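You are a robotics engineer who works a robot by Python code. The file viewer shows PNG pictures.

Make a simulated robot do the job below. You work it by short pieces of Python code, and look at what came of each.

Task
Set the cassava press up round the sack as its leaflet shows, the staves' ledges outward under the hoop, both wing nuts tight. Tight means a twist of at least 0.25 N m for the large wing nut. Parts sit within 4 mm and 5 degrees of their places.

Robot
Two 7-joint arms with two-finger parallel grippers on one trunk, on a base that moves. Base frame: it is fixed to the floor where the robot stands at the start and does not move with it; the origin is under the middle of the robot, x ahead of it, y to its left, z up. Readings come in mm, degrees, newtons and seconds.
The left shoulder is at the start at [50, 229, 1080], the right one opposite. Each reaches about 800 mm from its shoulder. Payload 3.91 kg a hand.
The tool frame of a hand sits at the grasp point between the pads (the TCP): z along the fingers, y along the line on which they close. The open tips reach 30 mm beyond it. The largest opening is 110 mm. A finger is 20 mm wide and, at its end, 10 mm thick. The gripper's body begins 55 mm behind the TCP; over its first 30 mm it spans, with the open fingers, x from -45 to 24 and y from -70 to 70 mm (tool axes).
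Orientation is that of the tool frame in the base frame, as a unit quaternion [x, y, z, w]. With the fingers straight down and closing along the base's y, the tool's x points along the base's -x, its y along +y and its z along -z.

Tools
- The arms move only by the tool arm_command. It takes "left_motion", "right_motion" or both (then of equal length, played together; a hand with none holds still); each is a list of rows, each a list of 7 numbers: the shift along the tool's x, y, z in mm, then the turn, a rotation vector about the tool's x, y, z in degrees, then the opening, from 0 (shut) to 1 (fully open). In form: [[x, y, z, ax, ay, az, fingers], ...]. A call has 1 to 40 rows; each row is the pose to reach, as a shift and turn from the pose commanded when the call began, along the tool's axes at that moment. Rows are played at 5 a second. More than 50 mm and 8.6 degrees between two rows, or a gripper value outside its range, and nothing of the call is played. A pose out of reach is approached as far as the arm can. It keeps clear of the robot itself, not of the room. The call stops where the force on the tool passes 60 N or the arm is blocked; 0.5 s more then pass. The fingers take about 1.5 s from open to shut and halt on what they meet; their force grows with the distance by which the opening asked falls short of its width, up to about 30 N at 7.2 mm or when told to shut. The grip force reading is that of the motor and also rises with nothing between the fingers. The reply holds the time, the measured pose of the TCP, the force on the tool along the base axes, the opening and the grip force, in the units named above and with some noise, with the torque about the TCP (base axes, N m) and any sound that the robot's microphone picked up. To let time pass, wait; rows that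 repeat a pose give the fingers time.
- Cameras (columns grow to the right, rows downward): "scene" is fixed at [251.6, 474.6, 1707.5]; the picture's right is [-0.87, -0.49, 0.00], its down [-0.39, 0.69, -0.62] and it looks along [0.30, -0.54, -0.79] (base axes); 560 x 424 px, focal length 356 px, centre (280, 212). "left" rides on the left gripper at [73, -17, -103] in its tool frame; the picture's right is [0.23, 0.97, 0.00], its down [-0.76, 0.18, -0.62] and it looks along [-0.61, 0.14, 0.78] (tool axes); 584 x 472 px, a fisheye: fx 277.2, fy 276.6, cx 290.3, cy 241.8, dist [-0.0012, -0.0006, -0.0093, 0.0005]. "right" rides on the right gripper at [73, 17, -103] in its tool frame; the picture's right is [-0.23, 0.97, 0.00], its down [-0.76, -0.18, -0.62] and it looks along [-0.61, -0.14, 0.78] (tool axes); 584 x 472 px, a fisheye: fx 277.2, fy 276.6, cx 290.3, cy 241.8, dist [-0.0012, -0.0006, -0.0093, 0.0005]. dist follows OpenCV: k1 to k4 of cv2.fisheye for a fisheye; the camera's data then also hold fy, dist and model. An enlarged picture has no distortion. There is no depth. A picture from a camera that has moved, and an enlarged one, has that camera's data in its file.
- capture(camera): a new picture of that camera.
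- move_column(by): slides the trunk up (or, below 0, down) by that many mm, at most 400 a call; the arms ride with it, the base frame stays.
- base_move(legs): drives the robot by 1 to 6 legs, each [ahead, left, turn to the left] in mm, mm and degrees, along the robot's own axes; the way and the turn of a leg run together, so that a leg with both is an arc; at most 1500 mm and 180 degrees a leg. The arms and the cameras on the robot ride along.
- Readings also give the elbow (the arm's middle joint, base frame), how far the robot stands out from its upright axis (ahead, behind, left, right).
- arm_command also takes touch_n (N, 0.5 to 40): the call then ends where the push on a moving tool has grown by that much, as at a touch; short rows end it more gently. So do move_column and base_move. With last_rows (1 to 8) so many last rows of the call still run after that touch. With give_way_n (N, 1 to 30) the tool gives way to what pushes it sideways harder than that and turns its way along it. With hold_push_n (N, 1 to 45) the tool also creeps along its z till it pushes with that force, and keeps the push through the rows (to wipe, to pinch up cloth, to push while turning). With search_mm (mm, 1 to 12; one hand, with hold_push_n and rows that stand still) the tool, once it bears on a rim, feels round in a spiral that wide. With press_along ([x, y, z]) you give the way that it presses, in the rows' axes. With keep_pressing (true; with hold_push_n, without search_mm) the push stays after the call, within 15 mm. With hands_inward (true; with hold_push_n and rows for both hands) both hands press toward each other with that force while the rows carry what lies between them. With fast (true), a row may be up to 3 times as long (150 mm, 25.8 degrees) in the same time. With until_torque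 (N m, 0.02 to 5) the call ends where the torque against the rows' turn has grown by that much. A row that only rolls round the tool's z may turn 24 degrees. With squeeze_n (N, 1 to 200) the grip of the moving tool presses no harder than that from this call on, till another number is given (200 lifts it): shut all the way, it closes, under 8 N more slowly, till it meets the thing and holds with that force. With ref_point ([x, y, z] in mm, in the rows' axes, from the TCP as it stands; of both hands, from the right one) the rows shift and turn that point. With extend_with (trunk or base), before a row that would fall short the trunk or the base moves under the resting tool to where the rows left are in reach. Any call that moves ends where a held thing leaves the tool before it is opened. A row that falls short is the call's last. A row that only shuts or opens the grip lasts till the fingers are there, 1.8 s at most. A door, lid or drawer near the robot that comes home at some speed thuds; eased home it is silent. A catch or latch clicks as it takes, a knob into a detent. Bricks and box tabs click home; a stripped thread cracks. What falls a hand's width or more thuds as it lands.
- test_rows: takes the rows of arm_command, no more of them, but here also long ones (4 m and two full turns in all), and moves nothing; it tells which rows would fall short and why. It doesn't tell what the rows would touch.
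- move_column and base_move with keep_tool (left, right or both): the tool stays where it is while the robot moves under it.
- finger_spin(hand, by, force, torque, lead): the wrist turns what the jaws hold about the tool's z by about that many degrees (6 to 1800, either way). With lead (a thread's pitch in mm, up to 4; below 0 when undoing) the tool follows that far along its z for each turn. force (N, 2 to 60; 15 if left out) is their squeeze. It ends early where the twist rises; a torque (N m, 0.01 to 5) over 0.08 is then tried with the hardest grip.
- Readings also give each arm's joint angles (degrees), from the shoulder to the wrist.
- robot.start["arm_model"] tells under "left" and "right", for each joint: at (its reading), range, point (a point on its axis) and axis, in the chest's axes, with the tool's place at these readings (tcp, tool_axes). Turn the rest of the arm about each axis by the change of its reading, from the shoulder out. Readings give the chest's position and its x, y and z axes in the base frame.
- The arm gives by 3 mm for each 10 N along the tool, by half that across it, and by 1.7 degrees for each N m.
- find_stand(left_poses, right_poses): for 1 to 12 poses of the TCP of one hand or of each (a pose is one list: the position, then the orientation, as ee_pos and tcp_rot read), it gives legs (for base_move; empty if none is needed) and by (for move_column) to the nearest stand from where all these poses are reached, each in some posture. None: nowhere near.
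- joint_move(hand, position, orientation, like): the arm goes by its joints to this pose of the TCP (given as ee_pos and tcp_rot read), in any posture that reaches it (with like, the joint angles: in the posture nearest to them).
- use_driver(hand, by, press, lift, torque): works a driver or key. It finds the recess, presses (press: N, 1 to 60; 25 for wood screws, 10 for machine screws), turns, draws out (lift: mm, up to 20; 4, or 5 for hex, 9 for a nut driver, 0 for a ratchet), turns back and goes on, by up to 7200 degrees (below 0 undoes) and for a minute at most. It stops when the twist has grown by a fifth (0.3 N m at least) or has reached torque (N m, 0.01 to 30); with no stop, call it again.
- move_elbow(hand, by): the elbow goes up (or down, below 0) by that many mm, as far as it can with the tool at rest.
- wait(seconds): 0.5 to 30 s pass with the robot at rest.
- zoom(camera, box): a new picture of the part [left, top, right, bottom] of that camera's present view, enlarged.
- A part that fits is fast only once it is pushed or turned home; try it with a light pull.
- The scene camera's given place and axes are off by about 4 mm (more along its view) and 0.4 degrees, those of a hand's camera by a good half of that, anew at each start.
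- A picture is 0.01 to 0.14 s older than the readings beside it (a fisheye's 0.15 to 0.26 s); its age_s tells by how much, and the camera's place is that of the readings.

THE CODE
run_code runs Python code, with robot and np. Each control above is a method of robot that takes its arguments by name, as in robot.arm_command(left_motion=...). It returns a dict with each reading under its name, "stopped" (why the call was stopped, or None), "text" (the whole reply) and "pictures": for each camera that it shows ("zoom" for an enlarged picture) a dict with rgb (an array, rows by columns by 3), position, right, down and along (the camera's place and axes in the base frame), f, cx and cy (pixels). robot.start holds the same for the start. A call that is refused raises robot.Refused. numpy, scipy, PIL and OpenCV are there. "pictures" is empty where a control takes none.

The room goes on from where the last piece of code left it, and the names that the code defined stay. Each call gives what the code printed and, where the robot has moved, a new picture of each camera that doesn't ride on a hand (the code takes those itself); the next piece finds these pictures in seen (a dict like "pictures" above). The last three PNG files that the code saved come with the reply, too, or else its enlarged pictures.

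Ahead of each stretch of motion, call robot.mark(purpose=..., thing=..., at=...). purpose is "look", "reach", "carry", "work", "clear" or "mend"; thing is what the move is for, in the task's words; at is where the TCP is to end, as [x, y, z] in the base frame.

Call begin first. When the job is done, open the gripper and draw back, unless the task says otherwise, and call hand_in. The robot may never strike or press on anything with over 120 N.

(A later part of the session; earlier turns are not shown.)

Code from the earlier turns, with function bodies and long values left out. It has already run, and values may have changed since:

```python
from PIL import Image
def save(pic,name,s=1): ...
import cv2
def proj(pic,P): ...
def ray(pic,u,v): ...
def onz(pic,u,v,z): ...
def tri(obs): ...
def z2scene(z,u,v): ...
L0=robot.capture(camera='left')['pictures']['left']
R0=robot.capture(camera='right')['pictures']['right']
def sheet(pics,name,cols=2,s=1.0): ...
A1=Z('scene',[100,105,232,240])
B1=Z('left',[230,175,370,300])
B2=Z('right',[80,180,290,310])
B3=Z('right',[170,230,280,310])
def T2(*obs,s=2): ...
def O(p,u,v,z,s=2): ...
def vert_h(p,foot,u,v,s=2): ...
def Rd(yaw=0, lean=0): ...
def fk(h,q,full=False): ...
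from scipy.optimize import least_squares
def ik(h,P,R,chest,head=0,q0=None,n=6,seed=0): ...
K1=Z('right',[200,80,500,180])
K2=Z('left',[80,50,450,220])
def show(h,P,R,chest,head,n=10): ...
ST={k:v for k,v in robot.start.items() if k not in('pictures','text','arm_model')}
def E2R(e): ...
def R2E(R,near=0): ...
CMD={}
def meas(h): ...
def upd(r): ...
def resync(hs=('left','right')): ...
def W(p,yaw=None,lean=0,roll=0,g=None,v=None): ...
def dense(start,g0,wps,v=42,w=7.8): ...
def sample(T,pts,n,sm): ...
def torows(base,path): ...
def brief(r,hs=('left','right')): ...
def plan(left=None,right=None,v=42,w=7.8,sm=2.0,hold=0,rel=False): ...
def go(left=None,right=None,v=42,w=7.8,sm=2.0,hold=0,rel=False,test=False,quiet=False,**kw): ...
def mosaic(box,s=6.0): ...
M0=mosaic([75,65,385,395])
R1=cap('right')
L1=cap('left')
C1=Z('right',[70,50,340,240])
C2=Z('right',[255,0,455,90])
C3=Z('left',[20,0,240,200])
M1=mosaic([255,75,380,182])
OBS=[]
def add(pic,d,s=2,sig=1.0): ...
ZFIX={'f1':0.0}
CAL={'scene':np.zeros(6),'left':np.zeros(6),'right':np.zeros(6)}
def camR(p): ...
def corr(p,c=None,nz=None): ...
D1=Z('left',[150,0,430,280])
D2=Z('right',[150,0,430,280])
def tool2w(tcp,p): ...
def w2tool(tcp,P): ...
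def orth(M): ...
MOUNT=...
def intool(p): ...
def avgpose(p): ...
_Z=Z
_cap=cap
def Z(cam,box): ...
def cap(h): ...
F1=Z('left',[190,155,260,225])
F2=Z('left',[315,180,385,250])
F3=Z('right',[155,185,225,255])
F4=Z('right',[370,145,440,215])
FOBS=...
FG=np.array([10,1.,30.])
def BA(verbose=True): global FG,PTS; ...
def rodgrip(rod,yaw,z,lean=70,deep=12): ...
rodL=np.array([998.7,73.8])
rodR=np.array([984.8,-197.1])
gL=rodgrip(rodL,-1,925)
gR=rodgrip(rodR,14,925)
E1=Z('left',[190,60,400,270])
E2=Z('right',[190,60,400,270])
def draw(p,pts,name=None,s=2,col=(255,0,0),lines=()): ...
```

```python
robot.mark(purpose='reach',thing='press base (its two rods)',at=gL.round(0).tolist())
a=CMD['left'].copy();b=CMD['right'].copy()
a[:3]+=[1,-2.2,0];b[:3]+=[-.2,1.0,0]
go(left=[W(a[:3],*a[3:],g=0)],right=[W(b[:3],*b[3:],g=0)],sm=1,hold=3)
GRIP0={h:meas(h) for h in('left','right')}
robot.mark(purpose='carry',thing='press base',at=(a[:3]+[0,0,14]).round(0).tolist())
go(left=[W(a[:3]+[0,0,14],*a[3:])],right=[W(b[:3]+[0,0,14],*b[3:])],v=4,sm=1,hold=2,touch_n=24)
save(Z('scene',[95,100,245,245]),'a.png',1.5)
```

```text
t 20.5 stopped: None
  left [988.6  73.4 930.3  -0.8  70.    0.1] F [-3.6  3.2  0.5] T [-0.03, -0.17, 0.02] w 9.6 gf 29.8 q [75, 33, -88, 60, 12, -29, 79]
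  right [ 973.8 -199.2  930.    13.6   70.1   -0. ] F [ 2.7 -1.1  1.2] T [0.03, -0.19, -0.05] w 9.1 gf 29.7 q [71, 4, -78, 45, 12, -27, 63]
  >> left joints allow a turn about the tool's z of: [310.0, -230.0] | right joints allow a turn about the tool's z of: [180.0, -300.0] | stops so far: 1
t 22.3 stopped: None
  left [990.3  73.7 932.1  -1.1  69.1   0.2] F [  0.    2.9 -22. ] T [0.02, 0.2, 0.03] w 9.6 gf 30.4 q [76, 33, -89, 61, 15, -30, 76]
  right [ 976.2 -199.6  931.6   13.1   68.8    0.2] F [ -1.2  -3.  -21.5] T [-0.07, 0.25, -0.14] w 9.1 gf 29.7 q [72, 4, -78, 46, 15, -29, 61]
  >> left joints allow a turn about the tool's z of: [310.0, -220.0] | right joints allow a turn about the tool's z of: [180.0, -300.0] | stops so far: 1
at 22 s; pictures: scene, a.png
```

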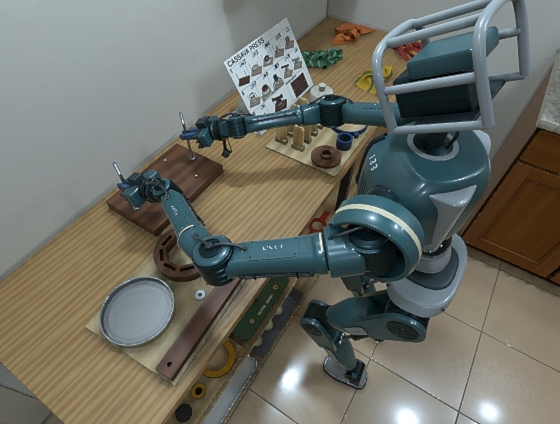

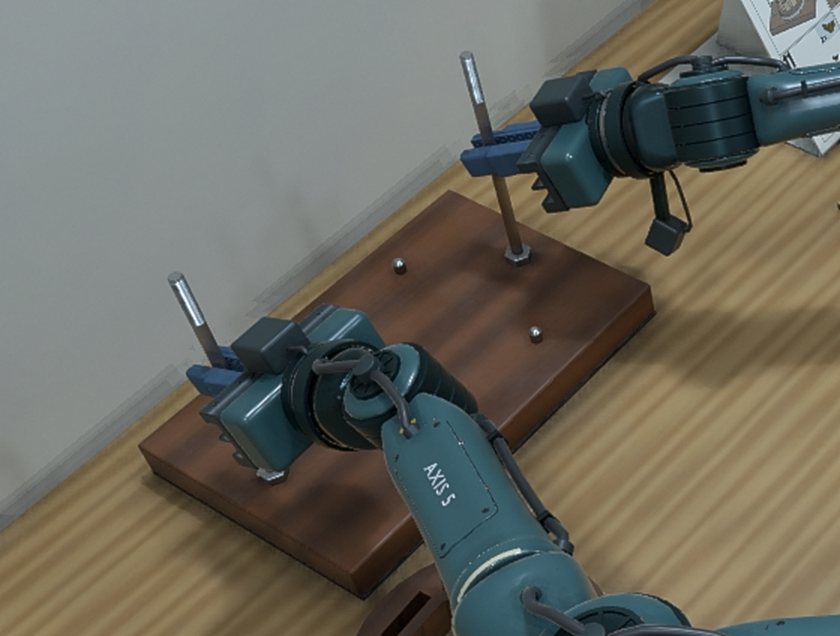

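```python
N1=Z('scene',[100,105,232,240])
g0=cv2.cvtColor(A1['rgb'],cv2.COLOR_RGB2GRAY).astype(np.float32);g1=cv2.cvtColor(N1['rgb'],cv2.COLOR_RGB2GRAY).astype(np.float32)
def shift(g0,g1,u,v,r=14):
    a=g0[v-r:v+r,u-r:u+r];b=g1[v-r-5:v+r+5,u-r-5:u+r+5]
    a=cv2.resize(a,None,fx=8,fy=8,interpolation=cv2.INTER_CUBIC);b=cv2.resize(b,None,fx=8,fy=8,interpolation=cv2.INTER_CUBIC)
    m=cv2.matchTemplate(b,a,cv2.TM_CCOEFF_NORMED);_,mx,_,loc=cv2.minMaxLoc(m);return (loc[0]-40)/8,(loc[1]-40)/8,round(mx,2)
for n,(u,v) in dict(tipR=(328,28),tipL=(121,188),pin=(280,177),pin2=(378,227),corner=(460,200),c2=(97,315),c3=(250,400),leaf=(465,47)).items(): print(n,shift(g0,g1,u,v))
print('mm per px',1350/N1['f'])
save(Z('scene',[195,155,235,190]),'a.png',1.5);save(Z('scene',[100,195,170,245]),'b.png',1.5)
```

```text
tipR (-2.625, -2.875, 0.96)
tipL (-2.875, -3.125, 0.98)
pin (-2.375, -2.5, 0.98)
pin2 (-2.375, -2.625, 0.87)
corner (-2.125, -2.375, 0.94)
c2 (-2.125, -2.0, 0.96)
c3 (-2.375, -2.875, 0.94)
leaf (2.0, -3.125, 0.5)
mm per px 1.2080536912751678
at 22 s; pictures: a.png, b.png
```

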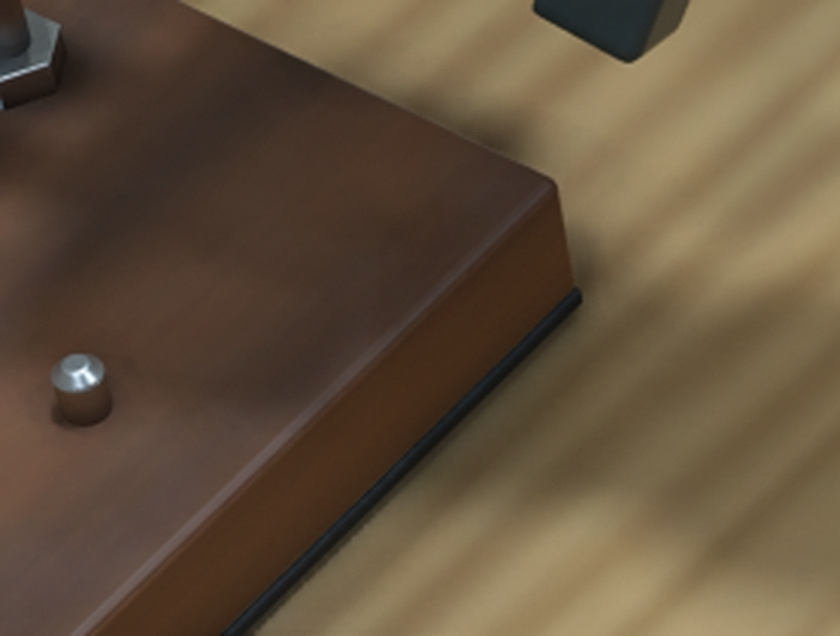

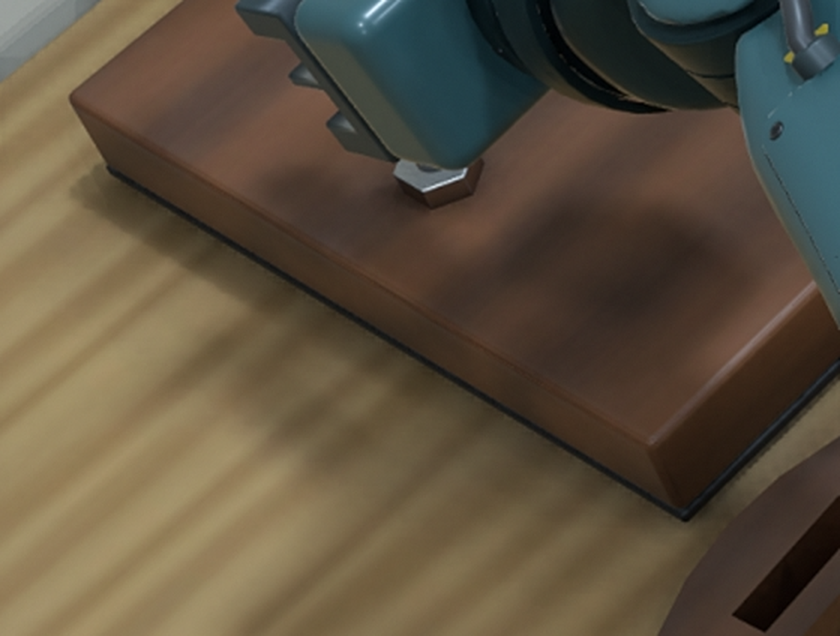

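```python
a=CMD['left'].copy();b=CMD['right'].copy()
ds=[np.array(d,float) for d in([0,-12,14],[-12,-70,16],[-55,-121,16],[-324,-125,10])]
Lw=[W(a[:3]+d,*a[3:]) for d in ds];Rw=[W(b[:3]+d,*b[3:]) for d in ds]
r=go(left=Lw,right=Rw,v=22,sm=4,test=True)
if 'every row' in r['text']:
    robot.mark(purpose='carry',thing='press base',at=(a[:3]+ds[-1]).round(0).tolist())
    go(left=Lw,right=Rw,v=22,sm=4)
    print(ST['left_elbow'],ST['right_elbow'],ST['chest position'])
    sheet([cap('left'),cap('right')],'a.png',2,1.2)
```

```text
23 rows: every row is in reach
t 27.2 stopped: None
  left [666.4 -51.5 954.   -1.2  70.    0.2] F [  2.6   2.2 -14. ] T [-0.04, 0.08, 0.11] w 9.6 gf 30.0 q [68, 43, -94, 137, -5, -96, 93]
  right [ 652.6 -325.   954.8   14.1   69.6   -0.2] F [  3.1  -2.5 -15.3] T [-0.06, 0.29, -0.12] w 9.1 gf 29.7 q [51, 59, -76, 141, -4, -65, 78]
  >> left joints allow a turn about the tool's z of: [320.0, -150.0] | right joints allow a turn about the tool's z of: [180.0, -290.0] | stops so far: 1
[509.2, 251.5, 1033.3] [390.7, -654.6, 1018.2] [220.4, -162.8, 1128.0]
at 27 s; pictures: scene, a.png
```

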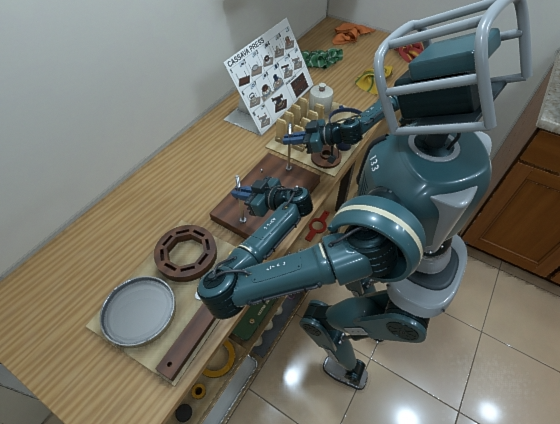

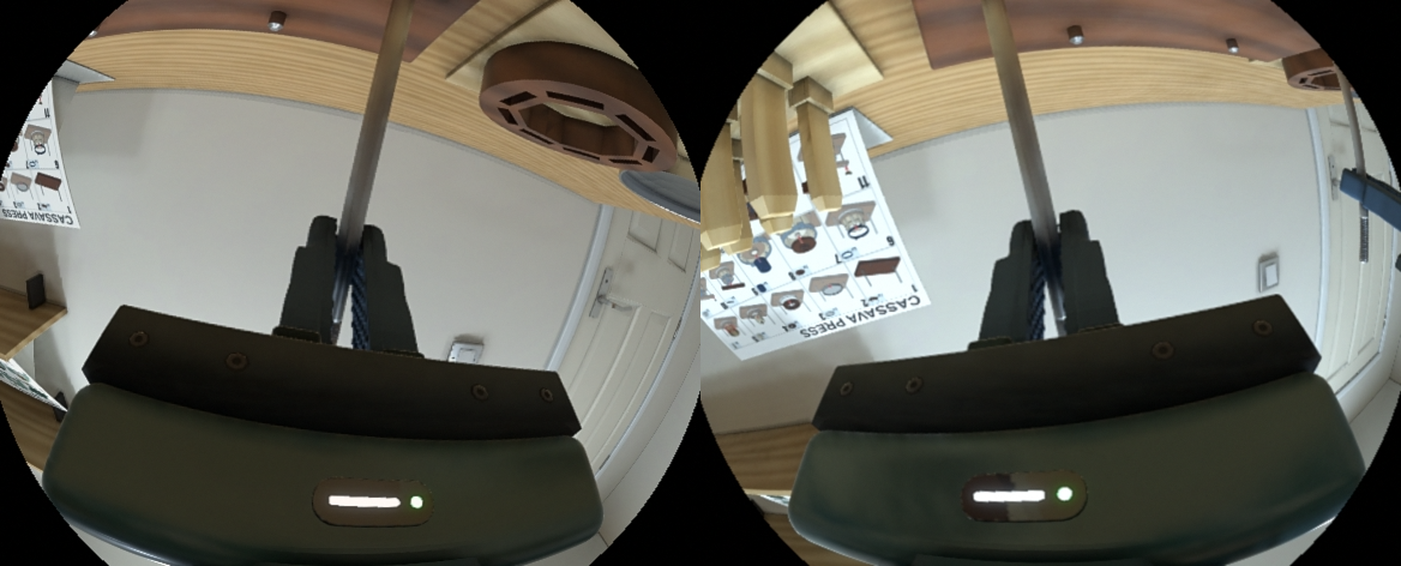

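```python
N2=Z('scene',[200,140,335,245]);save(N2,'a.png',2)
E1=Z('left',[150,0,430,200]);E2=Z('right',[150,0,430,200]);save(E1,'b.png',2);save(E2,'c.png',2)
```

```text
at 27 s; pictures: a.png, b.png, c.png
```

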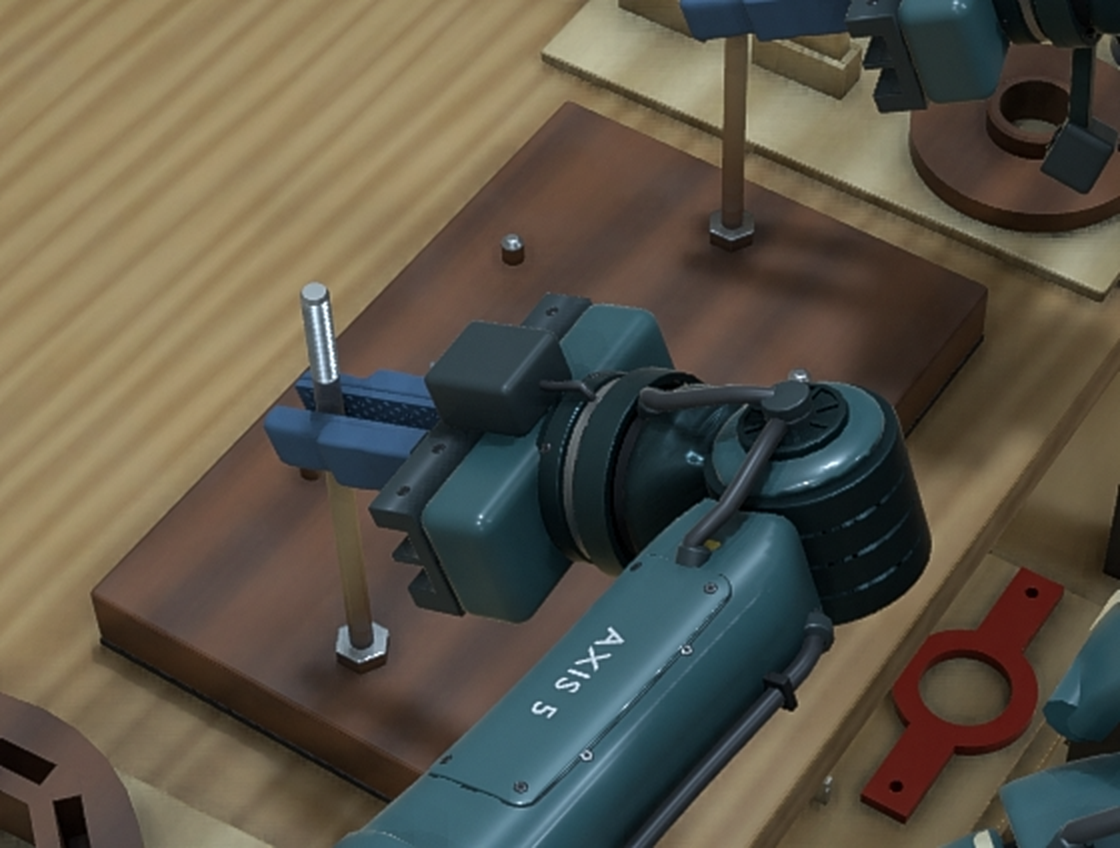

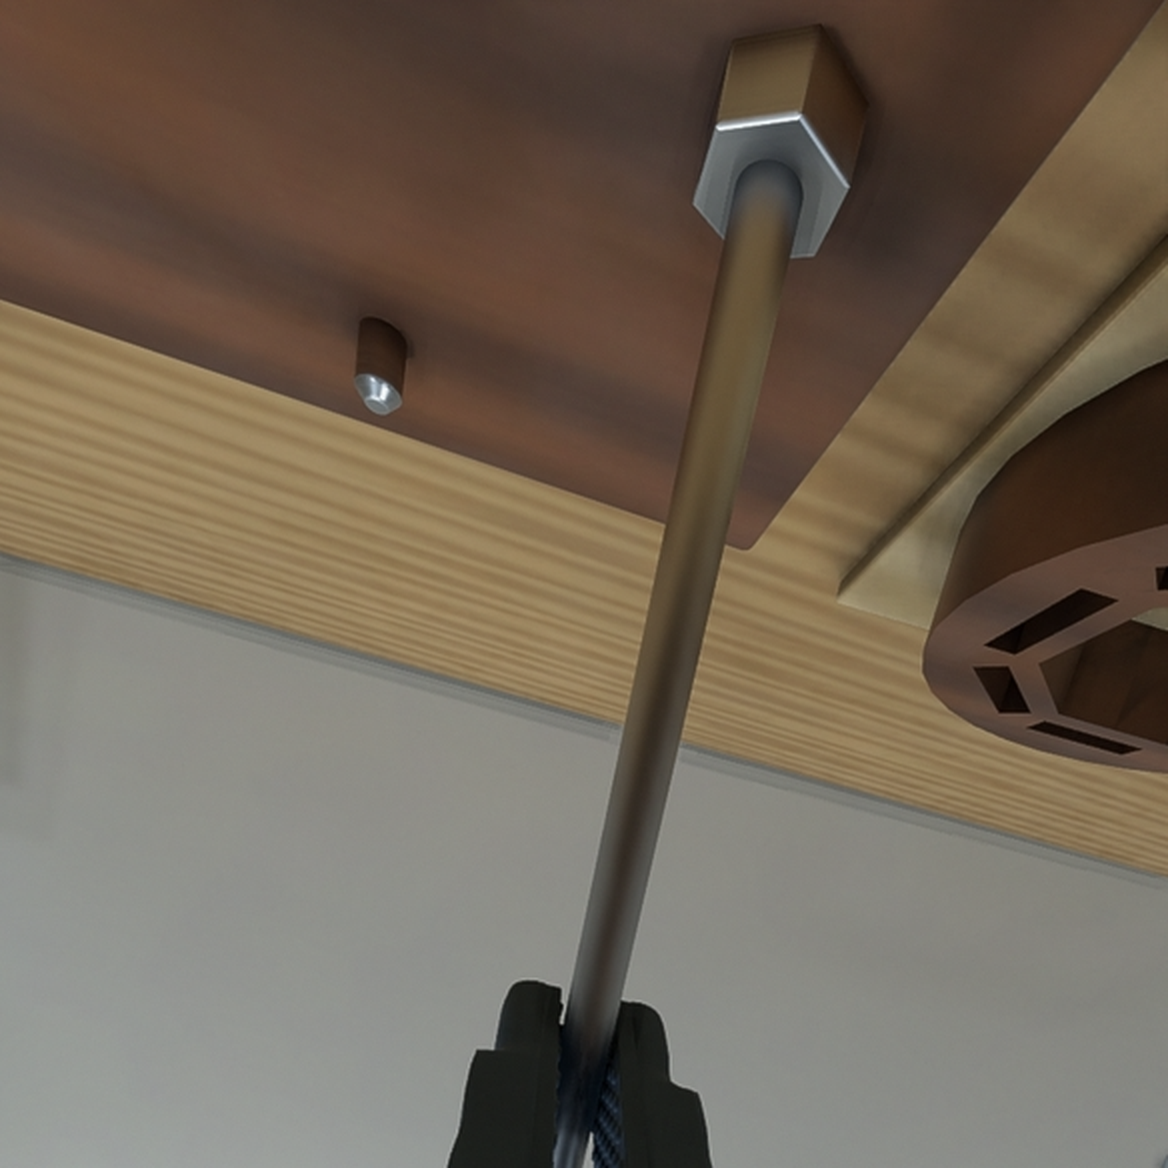

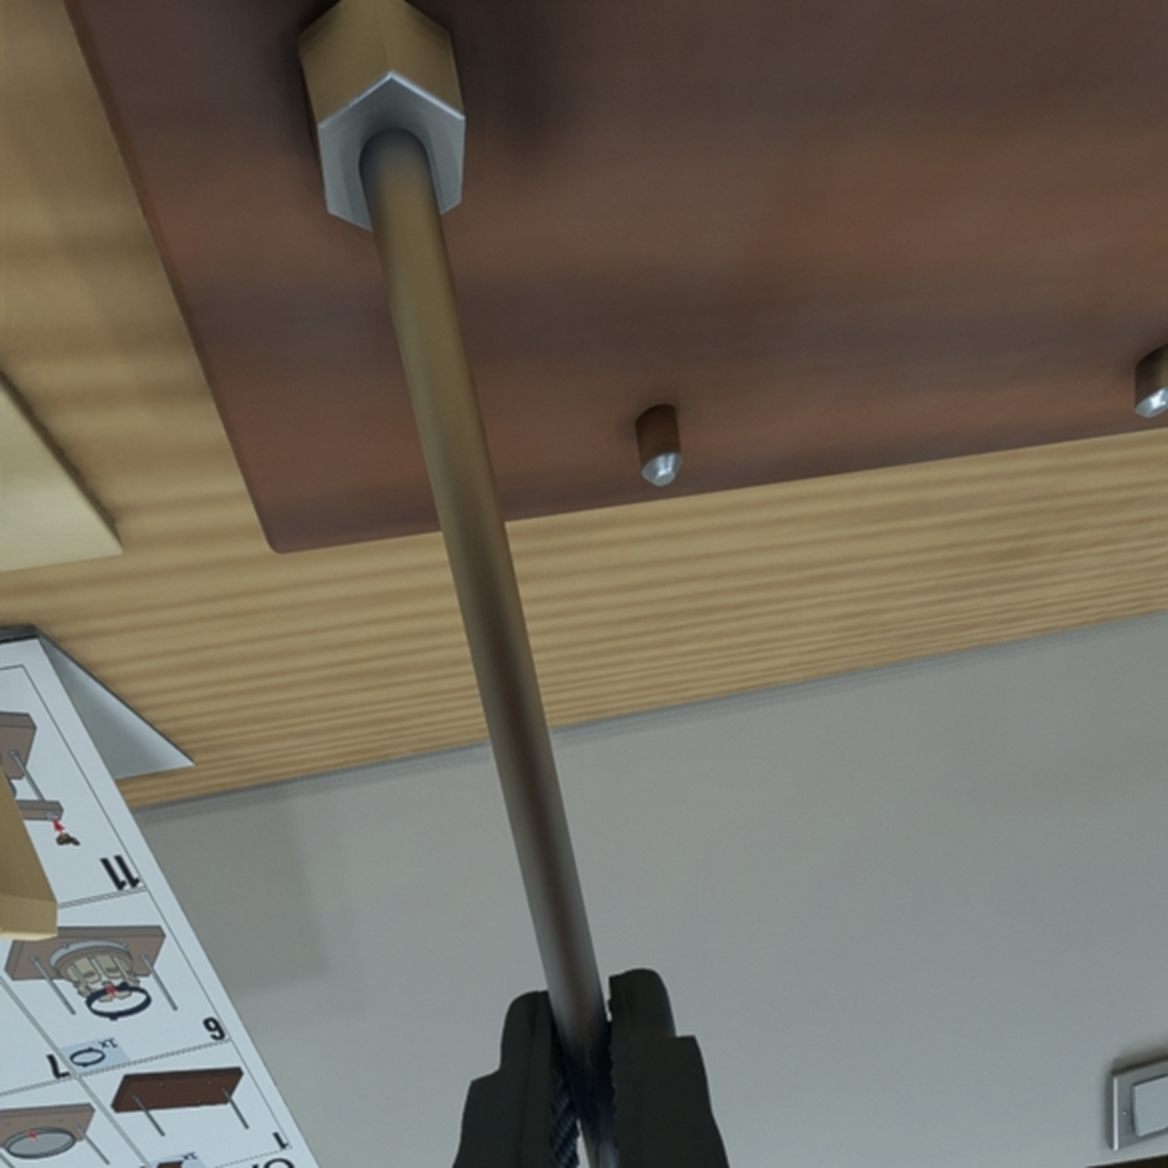

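```python
def TC(*obs,s=2):
    P,res=tri([(corr(p),u/s,v/s) for p,u,v in obs]); return P,np.array(res)
def OC(p,u,v,z,s=2): return onz(corr(p),u/s,v/s,z)
print('BL',TC((N2,91,595),(E1,749,549)))
print('BR',TC((N2,569,100),(E2,277,552)))
print('pBR',TC((N2,512,241),(E2,660,477)))
print('nutL',TC((N2,361,641),(E1,768,190)))
print('nutR',TC((N2,732,224),(E2,394,160)))
print('tray corner',TC((N2,542,55),(E2,123,552)))
print('tip',OC(N2,315,292,1016.6),'FR',OC(N2,987,289,813.5))
```

```text
BL (array([788.7, -25. , 813.3]), array([0.1, 0.1]))
BR (array([ 767.5, -362.3,  814.6]), array([0.2, 0.2]))
pBR (array([ 738.4, -264.4,  825.7]), array([0.8, 0.8]))
nutL (array([678.9, -52.8, 821.4]), array([0.2, 0.2]))
nutR (array([ 661.6, -322.2,  822.3]), array([0.4, 0.4]))
tray corner (array([ 811.8, -411. ,  786.4]), array([1., 1.]))
tip [ 677.1  -52.5 1016.6] FR [ 550.7 -348.4  813.5]
at 27 s; pictures: none, as the robot has not moved
```

```python
def rect(p,c,z,half,res=4,grid=10,hy=None):
    # top view on plane z: up = +x, left = +y
    hy=hy or half
    xs=c[0]+half-(np.arange(int(2*half*res))+.5)/res;ys=c[1]+hy-(np.arange(int(2*hy*res))+.5)/res
    X,Y=np.meshgrid(xs,ys,indexing='ij');P=np.stack([X,Y,np.full_like(X,z)],-1)
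    uv=(proj(corr(p),P)-.5).astype(np.float32)
    im=cv2.remap(p['rgb'],uv[...,0],uv[...,1],cv2.INTER_CUBIC)
    if grid:
        for x in np.arange(np.ceil((c[0]-half)/grid)*grid,c[0]+half,grid):
            r=int(round((c[0]+half-x)*res-.5));cv2.line(im,(0,r),(8,r),(255,255,0),1)
            if x%(grid*2)==0: cv2.putText(im,str(int(x)),(10,r+4),0,.38,(255,255,0),1,cv2.LINE_AA)
        for y in np.arange(np.ceil((c[1]-hy)/grid)*grid,c[1]+hy,grid):
            k=int(round((c[1]+hy-y)*res-.5));cv2.line(im,(k,0),(k,8),(255,255,0),1)
            if y%(grid*2)==0: cv2.putText(im,str(int(y)),(k-14,20),0,.38,(255,255,0),1,cv2.LINE_AA)
    return im
def circ(c,r,a0=0,a1=360,n=73):
    a=np.radians(np.linspace(a0,a1,n));return np.stack([c[0]+r*np.cos(a),c[1]+r*np.sin(a),np.full(n,c[2])],1)
from scipy.ndimage import map_coordinates,gaussian_filter
def edges(p,P,Nrm,win,pol=0):
    # strongest colour edge along Nrm (3D unit) within +-win mm of each P; returns pixel coords
    q=corr(p)
    if '_f' not in p: p['_f']=gaussian_filter(p['rgb'].astype(np.float32),(.7,.7,0))
    ts=np.linspace(-win,win,41);uv=proj(q,P[:,None,:]+ts[None,:,None]*Nrm[:,None,:])
    val=np.stack([map_coordinates(p['_f'][...,k],[uv[...,1]-.5,uv[...,0]-.5],order=3,mode='nearest') for k in range(3)],-1)
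    gr=np.gradient(val,axis=1);g=np.linalg.norm(gr,axis=2) if pol==0 else pol*gr.sum(2)
    i=np.clip(g[:,1:-1].argmax(1)+1,1,39);k=np.arange(len(P))
    a,b,c=g[k,i-1],g[k,i],g[k,i+1];d=np.clip(.5*(a-c)/np.minimum(a-2*b+c,-1e-6),-1,1)
    t=ts[i]+d*(ts[1]-ts[0]);out=proj(q,P+t[:,None]*Nrm)
    H_,W_=p['rgb'].shape[:2]
    ok=(i>1)&(i<39)&(out[:,0]>2)&(out[:,0]<W_-2)&(out[:,1]>2)&(out[:,1]<H_-2)
    return out,ok,t
def fitc(views,c,r,win=2.0,free='xyr',it=3,v=True):
    # views: (pic,a0,a1[,pol])
    x=np.array([c[0],c[1],c[2],r],float);idx=['xyzr'.index(k) for k in free]
    for k in range(it):
        E=[]
        for vw in views:
            p,a0,a1=vw[:3];n=max(8,int(abs(a1-a0)/4));P=circ(x[:3],x[3],a0,a1,n);Nn=(P-x[:3])/x[3]
            uv,ok,_=edges(p,P,Nn,win if k<it-1 else win*.6,vw[3] if len(vw)>3 else 0);q=corr(p)
            if ok.any(): E.append((np.array(q['position']),np.array([ray(q,*w_) for w_ in uv[ok]])))
        def f(y):
            z=x.copy();z[idx]=y
            return np.concatenate([np.linalg.norm((o+d*((z[2]-o[2])/d[:,2])[:,None])[:,:2]-z[:2],axis=1)-z[3] for o,d in E])
        s=least_squares(f,x[idx],loss='cauchy',f_scale=.25);x[idx]=s.x
    if v: print('circle',np.round(x,2).tolist(),'n',len(s.fun),'med',np.round(np.median(np.abs(s.fun)),2))
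    return x
Image.fromarray(rect(M0,(715,230),808,170,3.2,hy=220)).save('a.png')
Image.fromarray(rect(M1,(670,-590),812,170,3.2,hy=220)).save('b.png')
save(L1,'c.png',2)
```

```text
at 27 s; pictures: a.png, b.png, c.png
```

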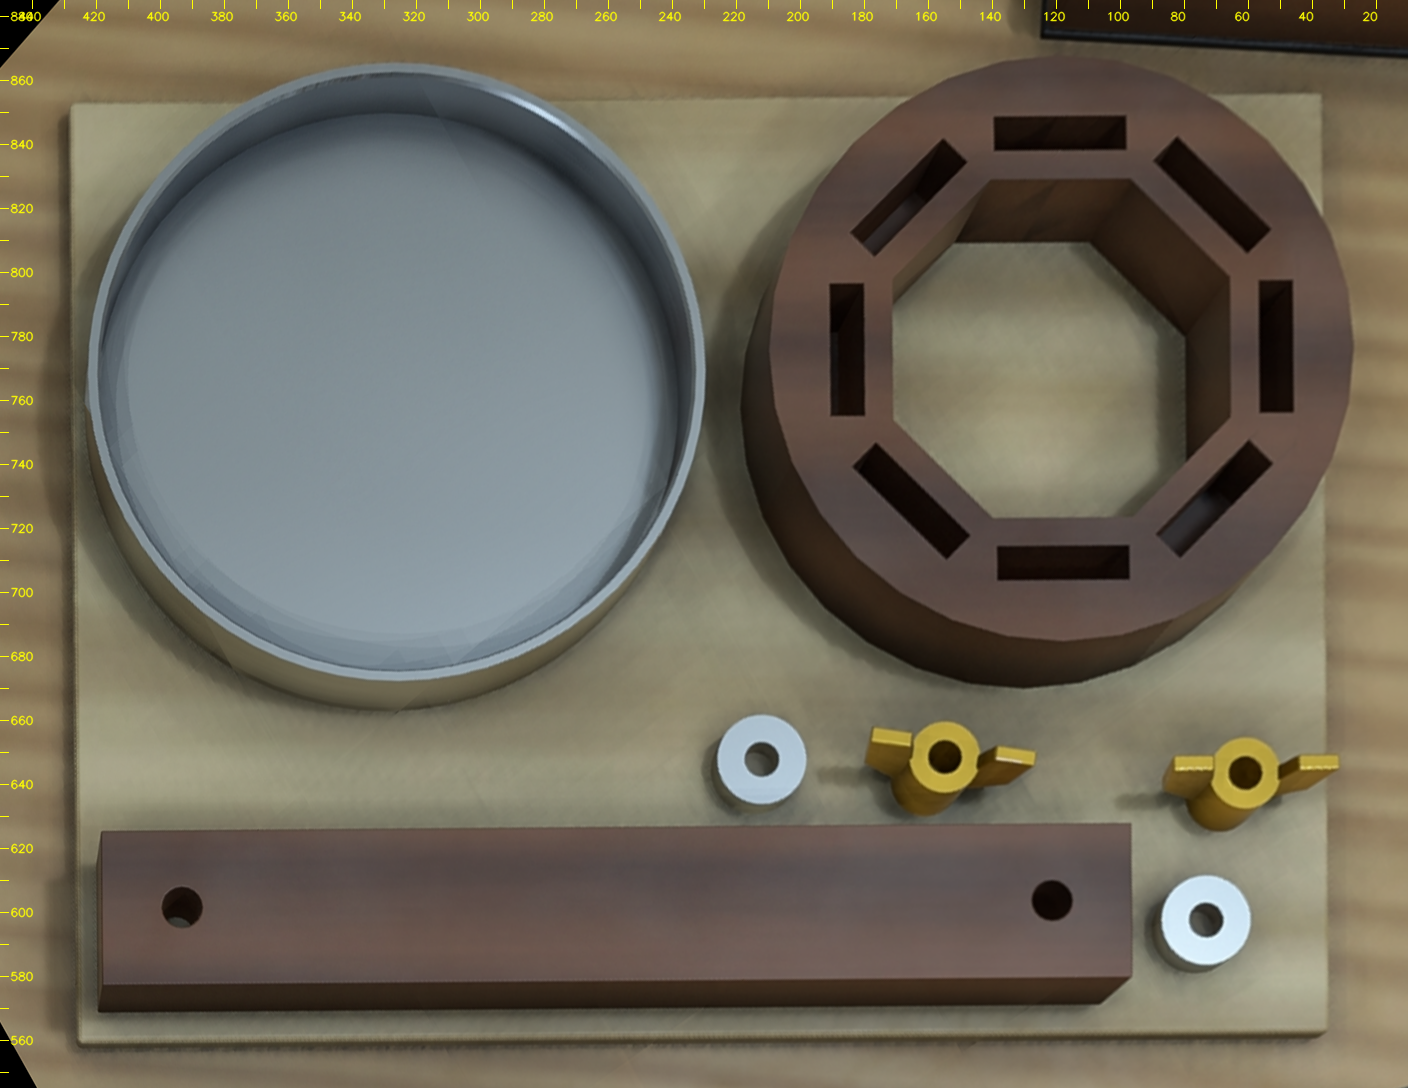

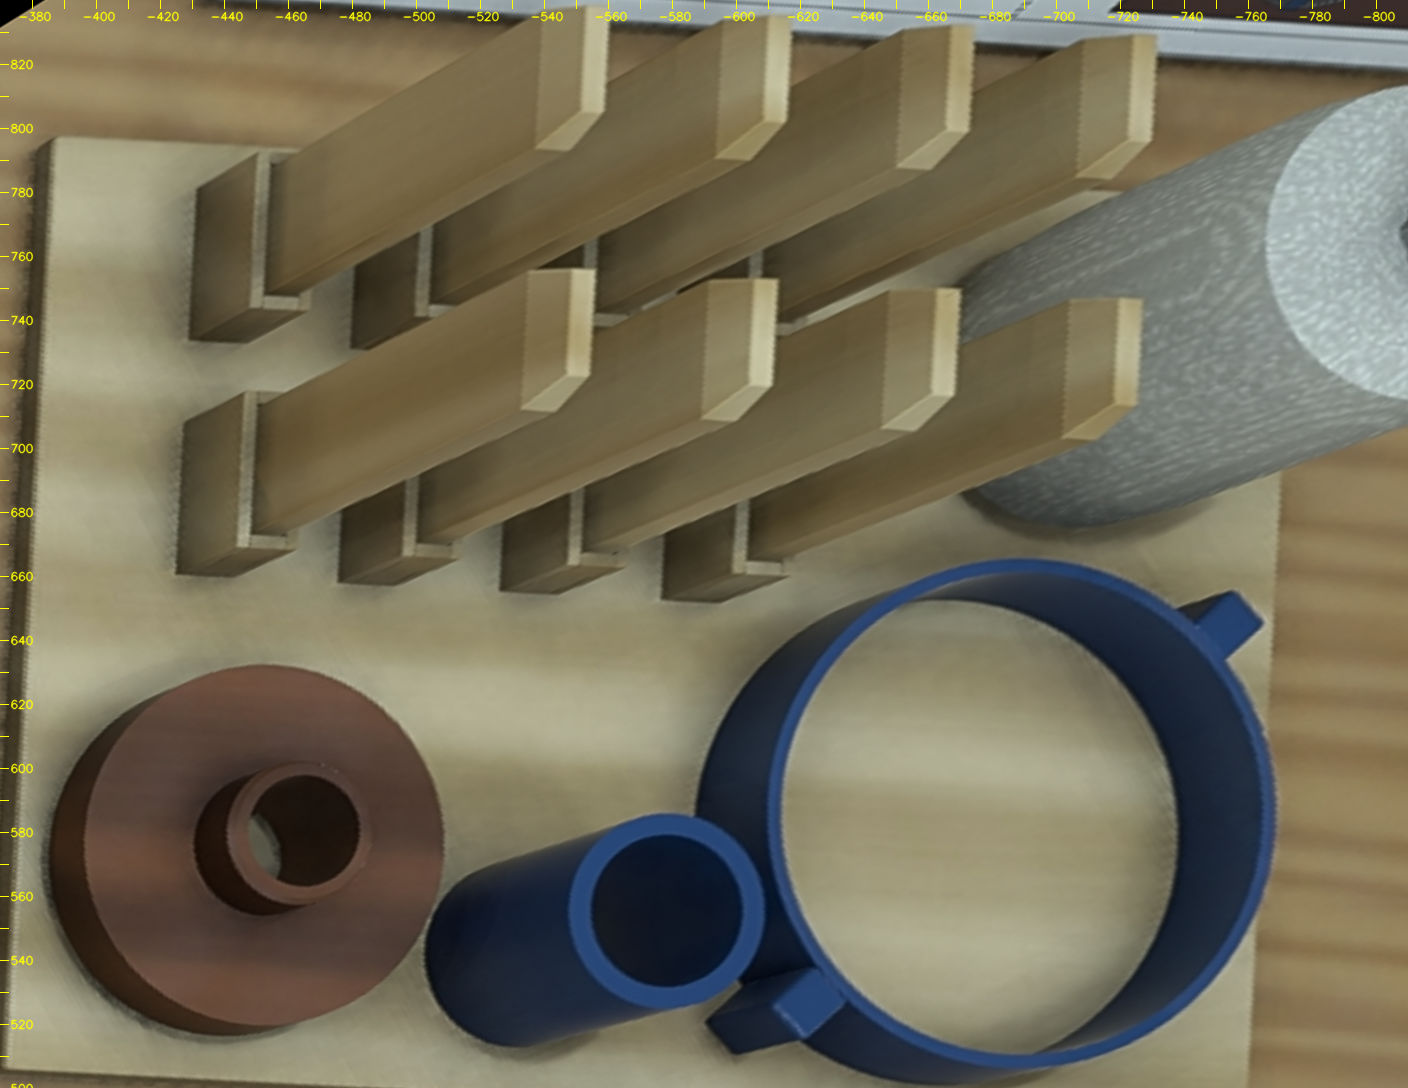

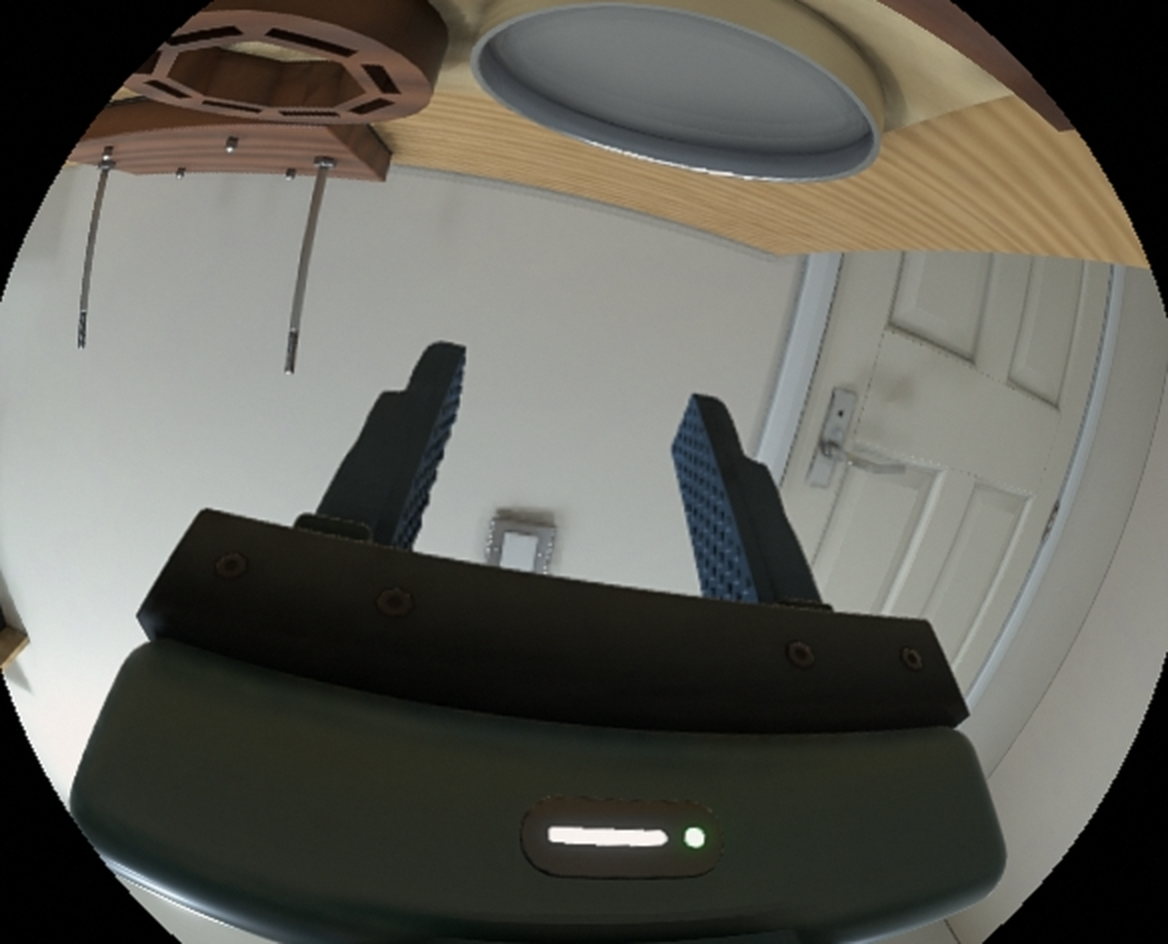

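```python
avgpose(L1);avgpose(R1)
pan=fitc([(M0,0,360)],[769,326,808],96.3,1.2,'xyr')
pan_in=fitc([(M0,0,360)],[769,326,808],93.3,1.2,'xyr')
pan=fitc([(M0,0,360),(L1,-70,70),(C2,-80,-30),(C3,-130,-80)],pan[:3],pan[3],1.3,'xyzr')
pan_in=fitc([(M0,0,360)],pan[:3],93.3,1.2,'xyr')
sl=np.array([PTS[n] for n in PTS if n[0]=='s' and n[1].isdigit()]);sn_=[n for n in PTS if n[0]=='s' and n[1].isdigit()]
def slotpt(x,n):
    a=np.radians(float(n[1:-2])+x[2]);r=x[3] if n[-2]=='o' else x[4];t=x[5]*(1 if n[-1]=='p' else -1)
    return np.array([x[0]+r*np.cos(a)-t*np.sin(a),x[1]+r*np.sin(a)+t*np.cos(a)])
s=least_squares(lambda x:np.concatenate([slotpt(x,n)-PTS[n][:2] for n in sn_]),[768,123,0,71,61,20]);RING0=s.x;print('ring',s.x.round(2).tolist(),np.abs(s.fun).max(),sl[:,2].mean())
fitc([(M0,0,360)],[RING0[0],RING0[1],sl[:,2].mean()],90,1.5,'xyr')
im=draw(L1,[],lines=[circ(pan[:3],pan[3])],s=3)[:330,600:1450]
Image.fromarray(im).save('a.png')
print('pin r',[np.linalg.norm(PTS[n][:2]-np.mean([PTS[k][:2] for k in('pFL','pFR','pBL','pBR')],0)) for n in('pFL','pFR','pBL','pBR')])
```

```text
circle [768.82, 326.0, 808.0, 96.47] n 90 med 0.06
circle [768.8, 326.03, 808.0, 93.59] n 90 med 0.08
circle [768.36, 326.13, 808.8, 96.38] n 107 med 0.06
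circle [768.33, 326.16, 808.8, 93.51] n 90 med 0.08
ring [769.1, 122.71, 0.49, 71.23, 61.08, 20.33] 0.8785518247908612 820.0611517618108
circle [769.14, 122.95, 820.06, 89.96] n 89 med 0.11
pin r [np.float64(102.17722457614323), np.float64(102.79062629874196), np.float64(102.33867855046043), np.float64(102.53346700065254)]
at 27 s; pictures: a.png
```

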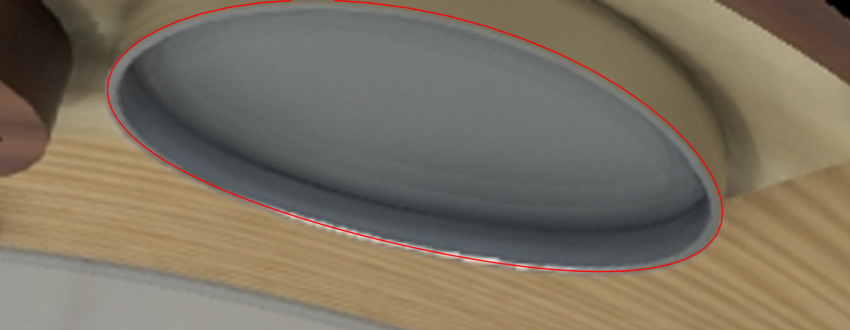

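```python
def ikq(h,P,yaw,lean=0,elb=None):
    ch=np.array(ST['chest position']);hd=ST['robot x, y, heading'][2]
    e,q=ik(h,P,E2R([yaw,lean,0]),ch,hd,q0=elb or [88,20,-85,90,85,-92,0],n=1)[0]
    if e>1:
        for q7 in(-120,120):
            e2,q2=ik(h,P,E2R([yaw,lean,0]),ch,hd,q0=[88,20,-85,90,85,-92,q7],n=1)[0]
            if e2<e: e,q=e2,q2
    print(h,P,yaw,'err',round(e,1),q.round(0))
for y in(-90,0,90):
    ikq('left',[673,326,824],y);ikq('left',[575,-183,850],y)
for y in(-90,0,90):
    ikq('right',[690,-470,900],y);ikq('right',[765,-620,900],y);ikq('right',[670,-187,940],y)
ikq('right',[725,-722,880],0)
```

```text
left [673, 326, 824] -90 err 0.0 [ 75.  76. -92.  82.  88. -73. -80.]
left [575, -183, 850] -90 err 0.0 [ 78.  16. -94. 107.  77. -87.   5.]
left [673, 326, 824] 0 err 0.0 [ 74.  76. -91.  82.  88. -73.  10.]
left [575, -183, 850] 0 err 0.0 [ 70.  16. -86. 107.  71. -94.  92.]
left [673, 326, 824] 90 err 0.0 [ 73.  76. -90.  82.  88. -74. 100.]
left [575, -183, 850] 90 err 0.0 [  47.   10.  -63.  107.   51. -115.  171.]
right [690, -470, 900] -90 err 0.0 [  62.   50.  -59.   96.   74. -101.  126.]
right [765, -620, 900] -90 err 0.0 [ 82.  49. -83.  57.  85. -88.  95.]
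right [670, -187, 940] -90 err 0.0 [  70.   10.  -65.   90.   69. -110.  159.]
right [690, -470, 900] 0 err 0.0 [ 82.  54. -85.  96.  85. -88.  39.]
right [765, -620, 900] 0 err 0.0 [ 83.  50. -84.  57.  86. -88.   5.]
right [670, -187, 940] 0 err 0.0 [ 81.  14. -79.  90.  82. -99.  72.]
right [690, -470, 900] 90 err 0.0 [ 83.  54. -87.  96.  86. -87. -51.]
right [765, -620, 900] 90 err 0.0 [ 84.  50. -86.  57.  87. -87. -85.]
right [670, -187, 940] 90 err 0.0 [ 87.  15. -86.  90.  87. -93. -17.]
right [725, -722, 880] 0 err 0.0 [ 80.  56. -84.  49.  88. -85. -10.]
at 27 s; pictures: none, as the robot has not moved
```

```python
a=CMD['left'].copy();b=CMD['right'].copy()
robot.mark(purpose='clear',thing='press base',at=[666,-51,1055])
go(left=[W(a[:3]+[0,0,-3],*a[3:],g=.4)],right=[W(b[:3]+[0,0,-3],*b[3:],g=.4)],sm=1)
Lw=[W([664,-51,1058],-1,62),W([668,60,1058],-25,40),W([673,300,960],-85,0,g=.25),W([673,326,885],-90,0,g=.22)]
Rw=[W([650,-325,1058],14,62),W([660,-430,1058],8,40),W([700,-715,1010],-3,0,g=1)]
r=go(left=Lw,right=Rw,sm=3,test=True)
if 'every row' in r['text']:
    robot.mark(purpose='reach',thing='pan',at=[673,326,885])
    go(left=Lw,right=Rw,sm=3)
    print(ST['left_elbow'],ST['right_elbow'],ST['chest position'])
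    L3=cap('left');R3=cap('right')
    sheet([L3,R3],'a.png',2,1.3)
```

```text
t 29.4 stopped: None
  left [665.  -54.  950.4  -1.   70.   -0. ] F [-0.8  0.4  0.2] T [-0.01, 0.01, 0.02] w 43.8 gf 0.1 q [67, 42, -94, 137, -6, -96, 93]
  right [ 647.1 -322.3  948.5   14.4   70.1   -0.2] F [0.3 0.4 0.2] T [0.0, 0.02, 0.02] w 43.8 gf 0.1 q [49, 59, -76, 140, -7, -64, 78]
  >> left joints allow a turn about the tool's z of: [320.0, -150.0] | right joints allow a turn about the tool's z of: [180.0, -290.0] | stops so far: 1
21 rows: every row is in reach
t 34.1 stopped: None
  left [674.6 324.5 884.3 -89.8  -0.1  -0.1] F [-0.1  0.7  0.5] T [-0.01, 0.02, 0.01] w 25.2 gf 0.0 q [67, 76, -71, 84, 85, -86, -80]
  right [ 701.  -714.1 1009.4   -2.6    0.2   -0.1] F [0.3 0.5 0.1] T [0.0, 0.02, 0.03] w 109.9 gf 0.0 q [84, 61, -64, 60, 77, -106, -3]
  >> left joints allow a turn about the tool's z of: [90.0, -250.0] | right joints allow a turn about the tool's z of: [180.0, -170.0] | stops so far: 1
[379.1, 353.7, 1099.8] [411.8, -662.1, 1120.1] [218.7, -162.8, 1129.5]
at 34 s; pictures: scene, a.png
```

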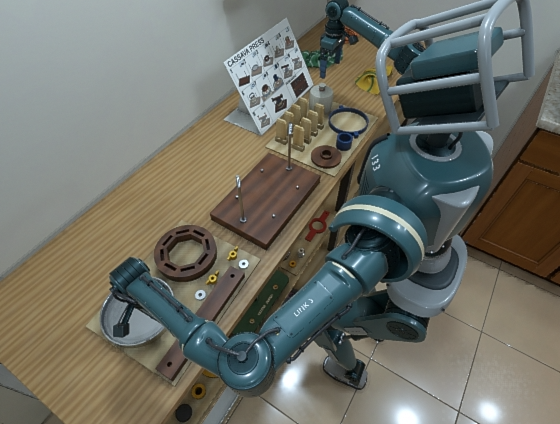

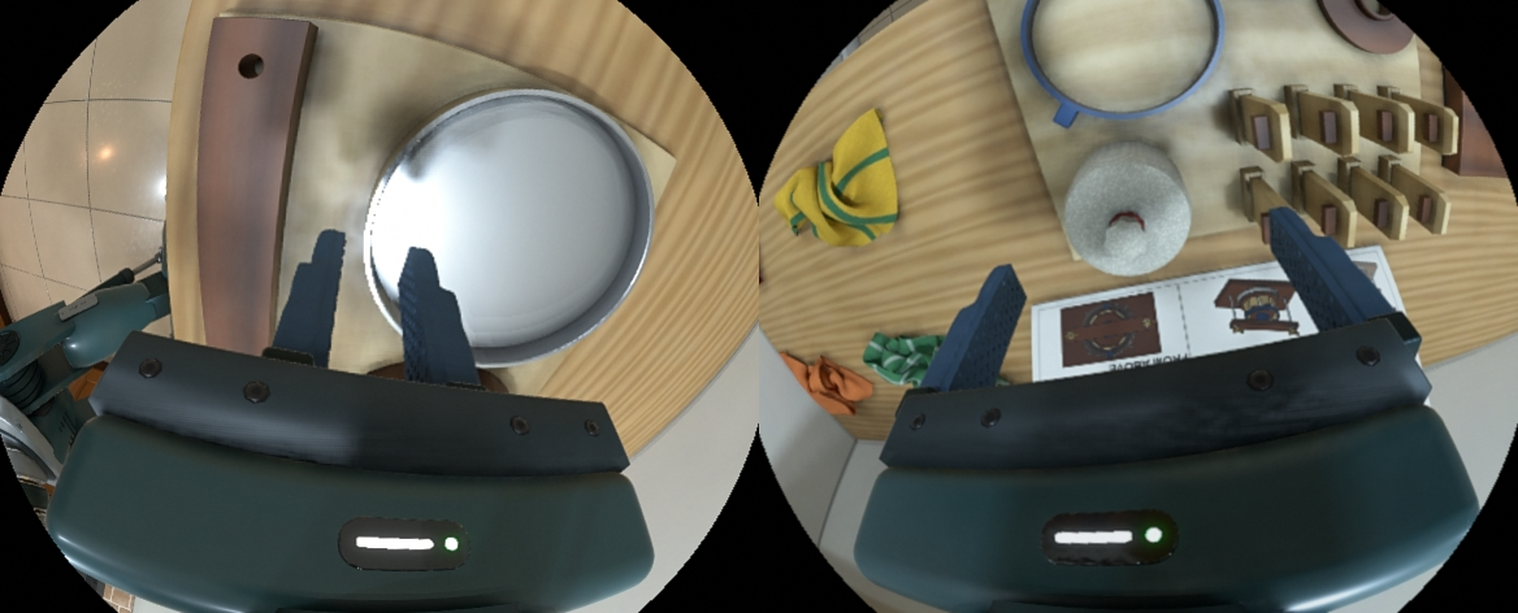

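```python
G1=Z('right',[350,50,545,200]);G2=Z('right',[200,200,420,300]);M2=mosaic([200,115,330,255])
save(G1,'a.png',2);Image.fromarray(G2['rgb'][::-1,::-1]).resize((1168,1168),Image.LANCZOS).save('b.png');save(M2,'c.png',1.5)
```

```text
at 34 s; pictures: a.png, b.png, c.png
```

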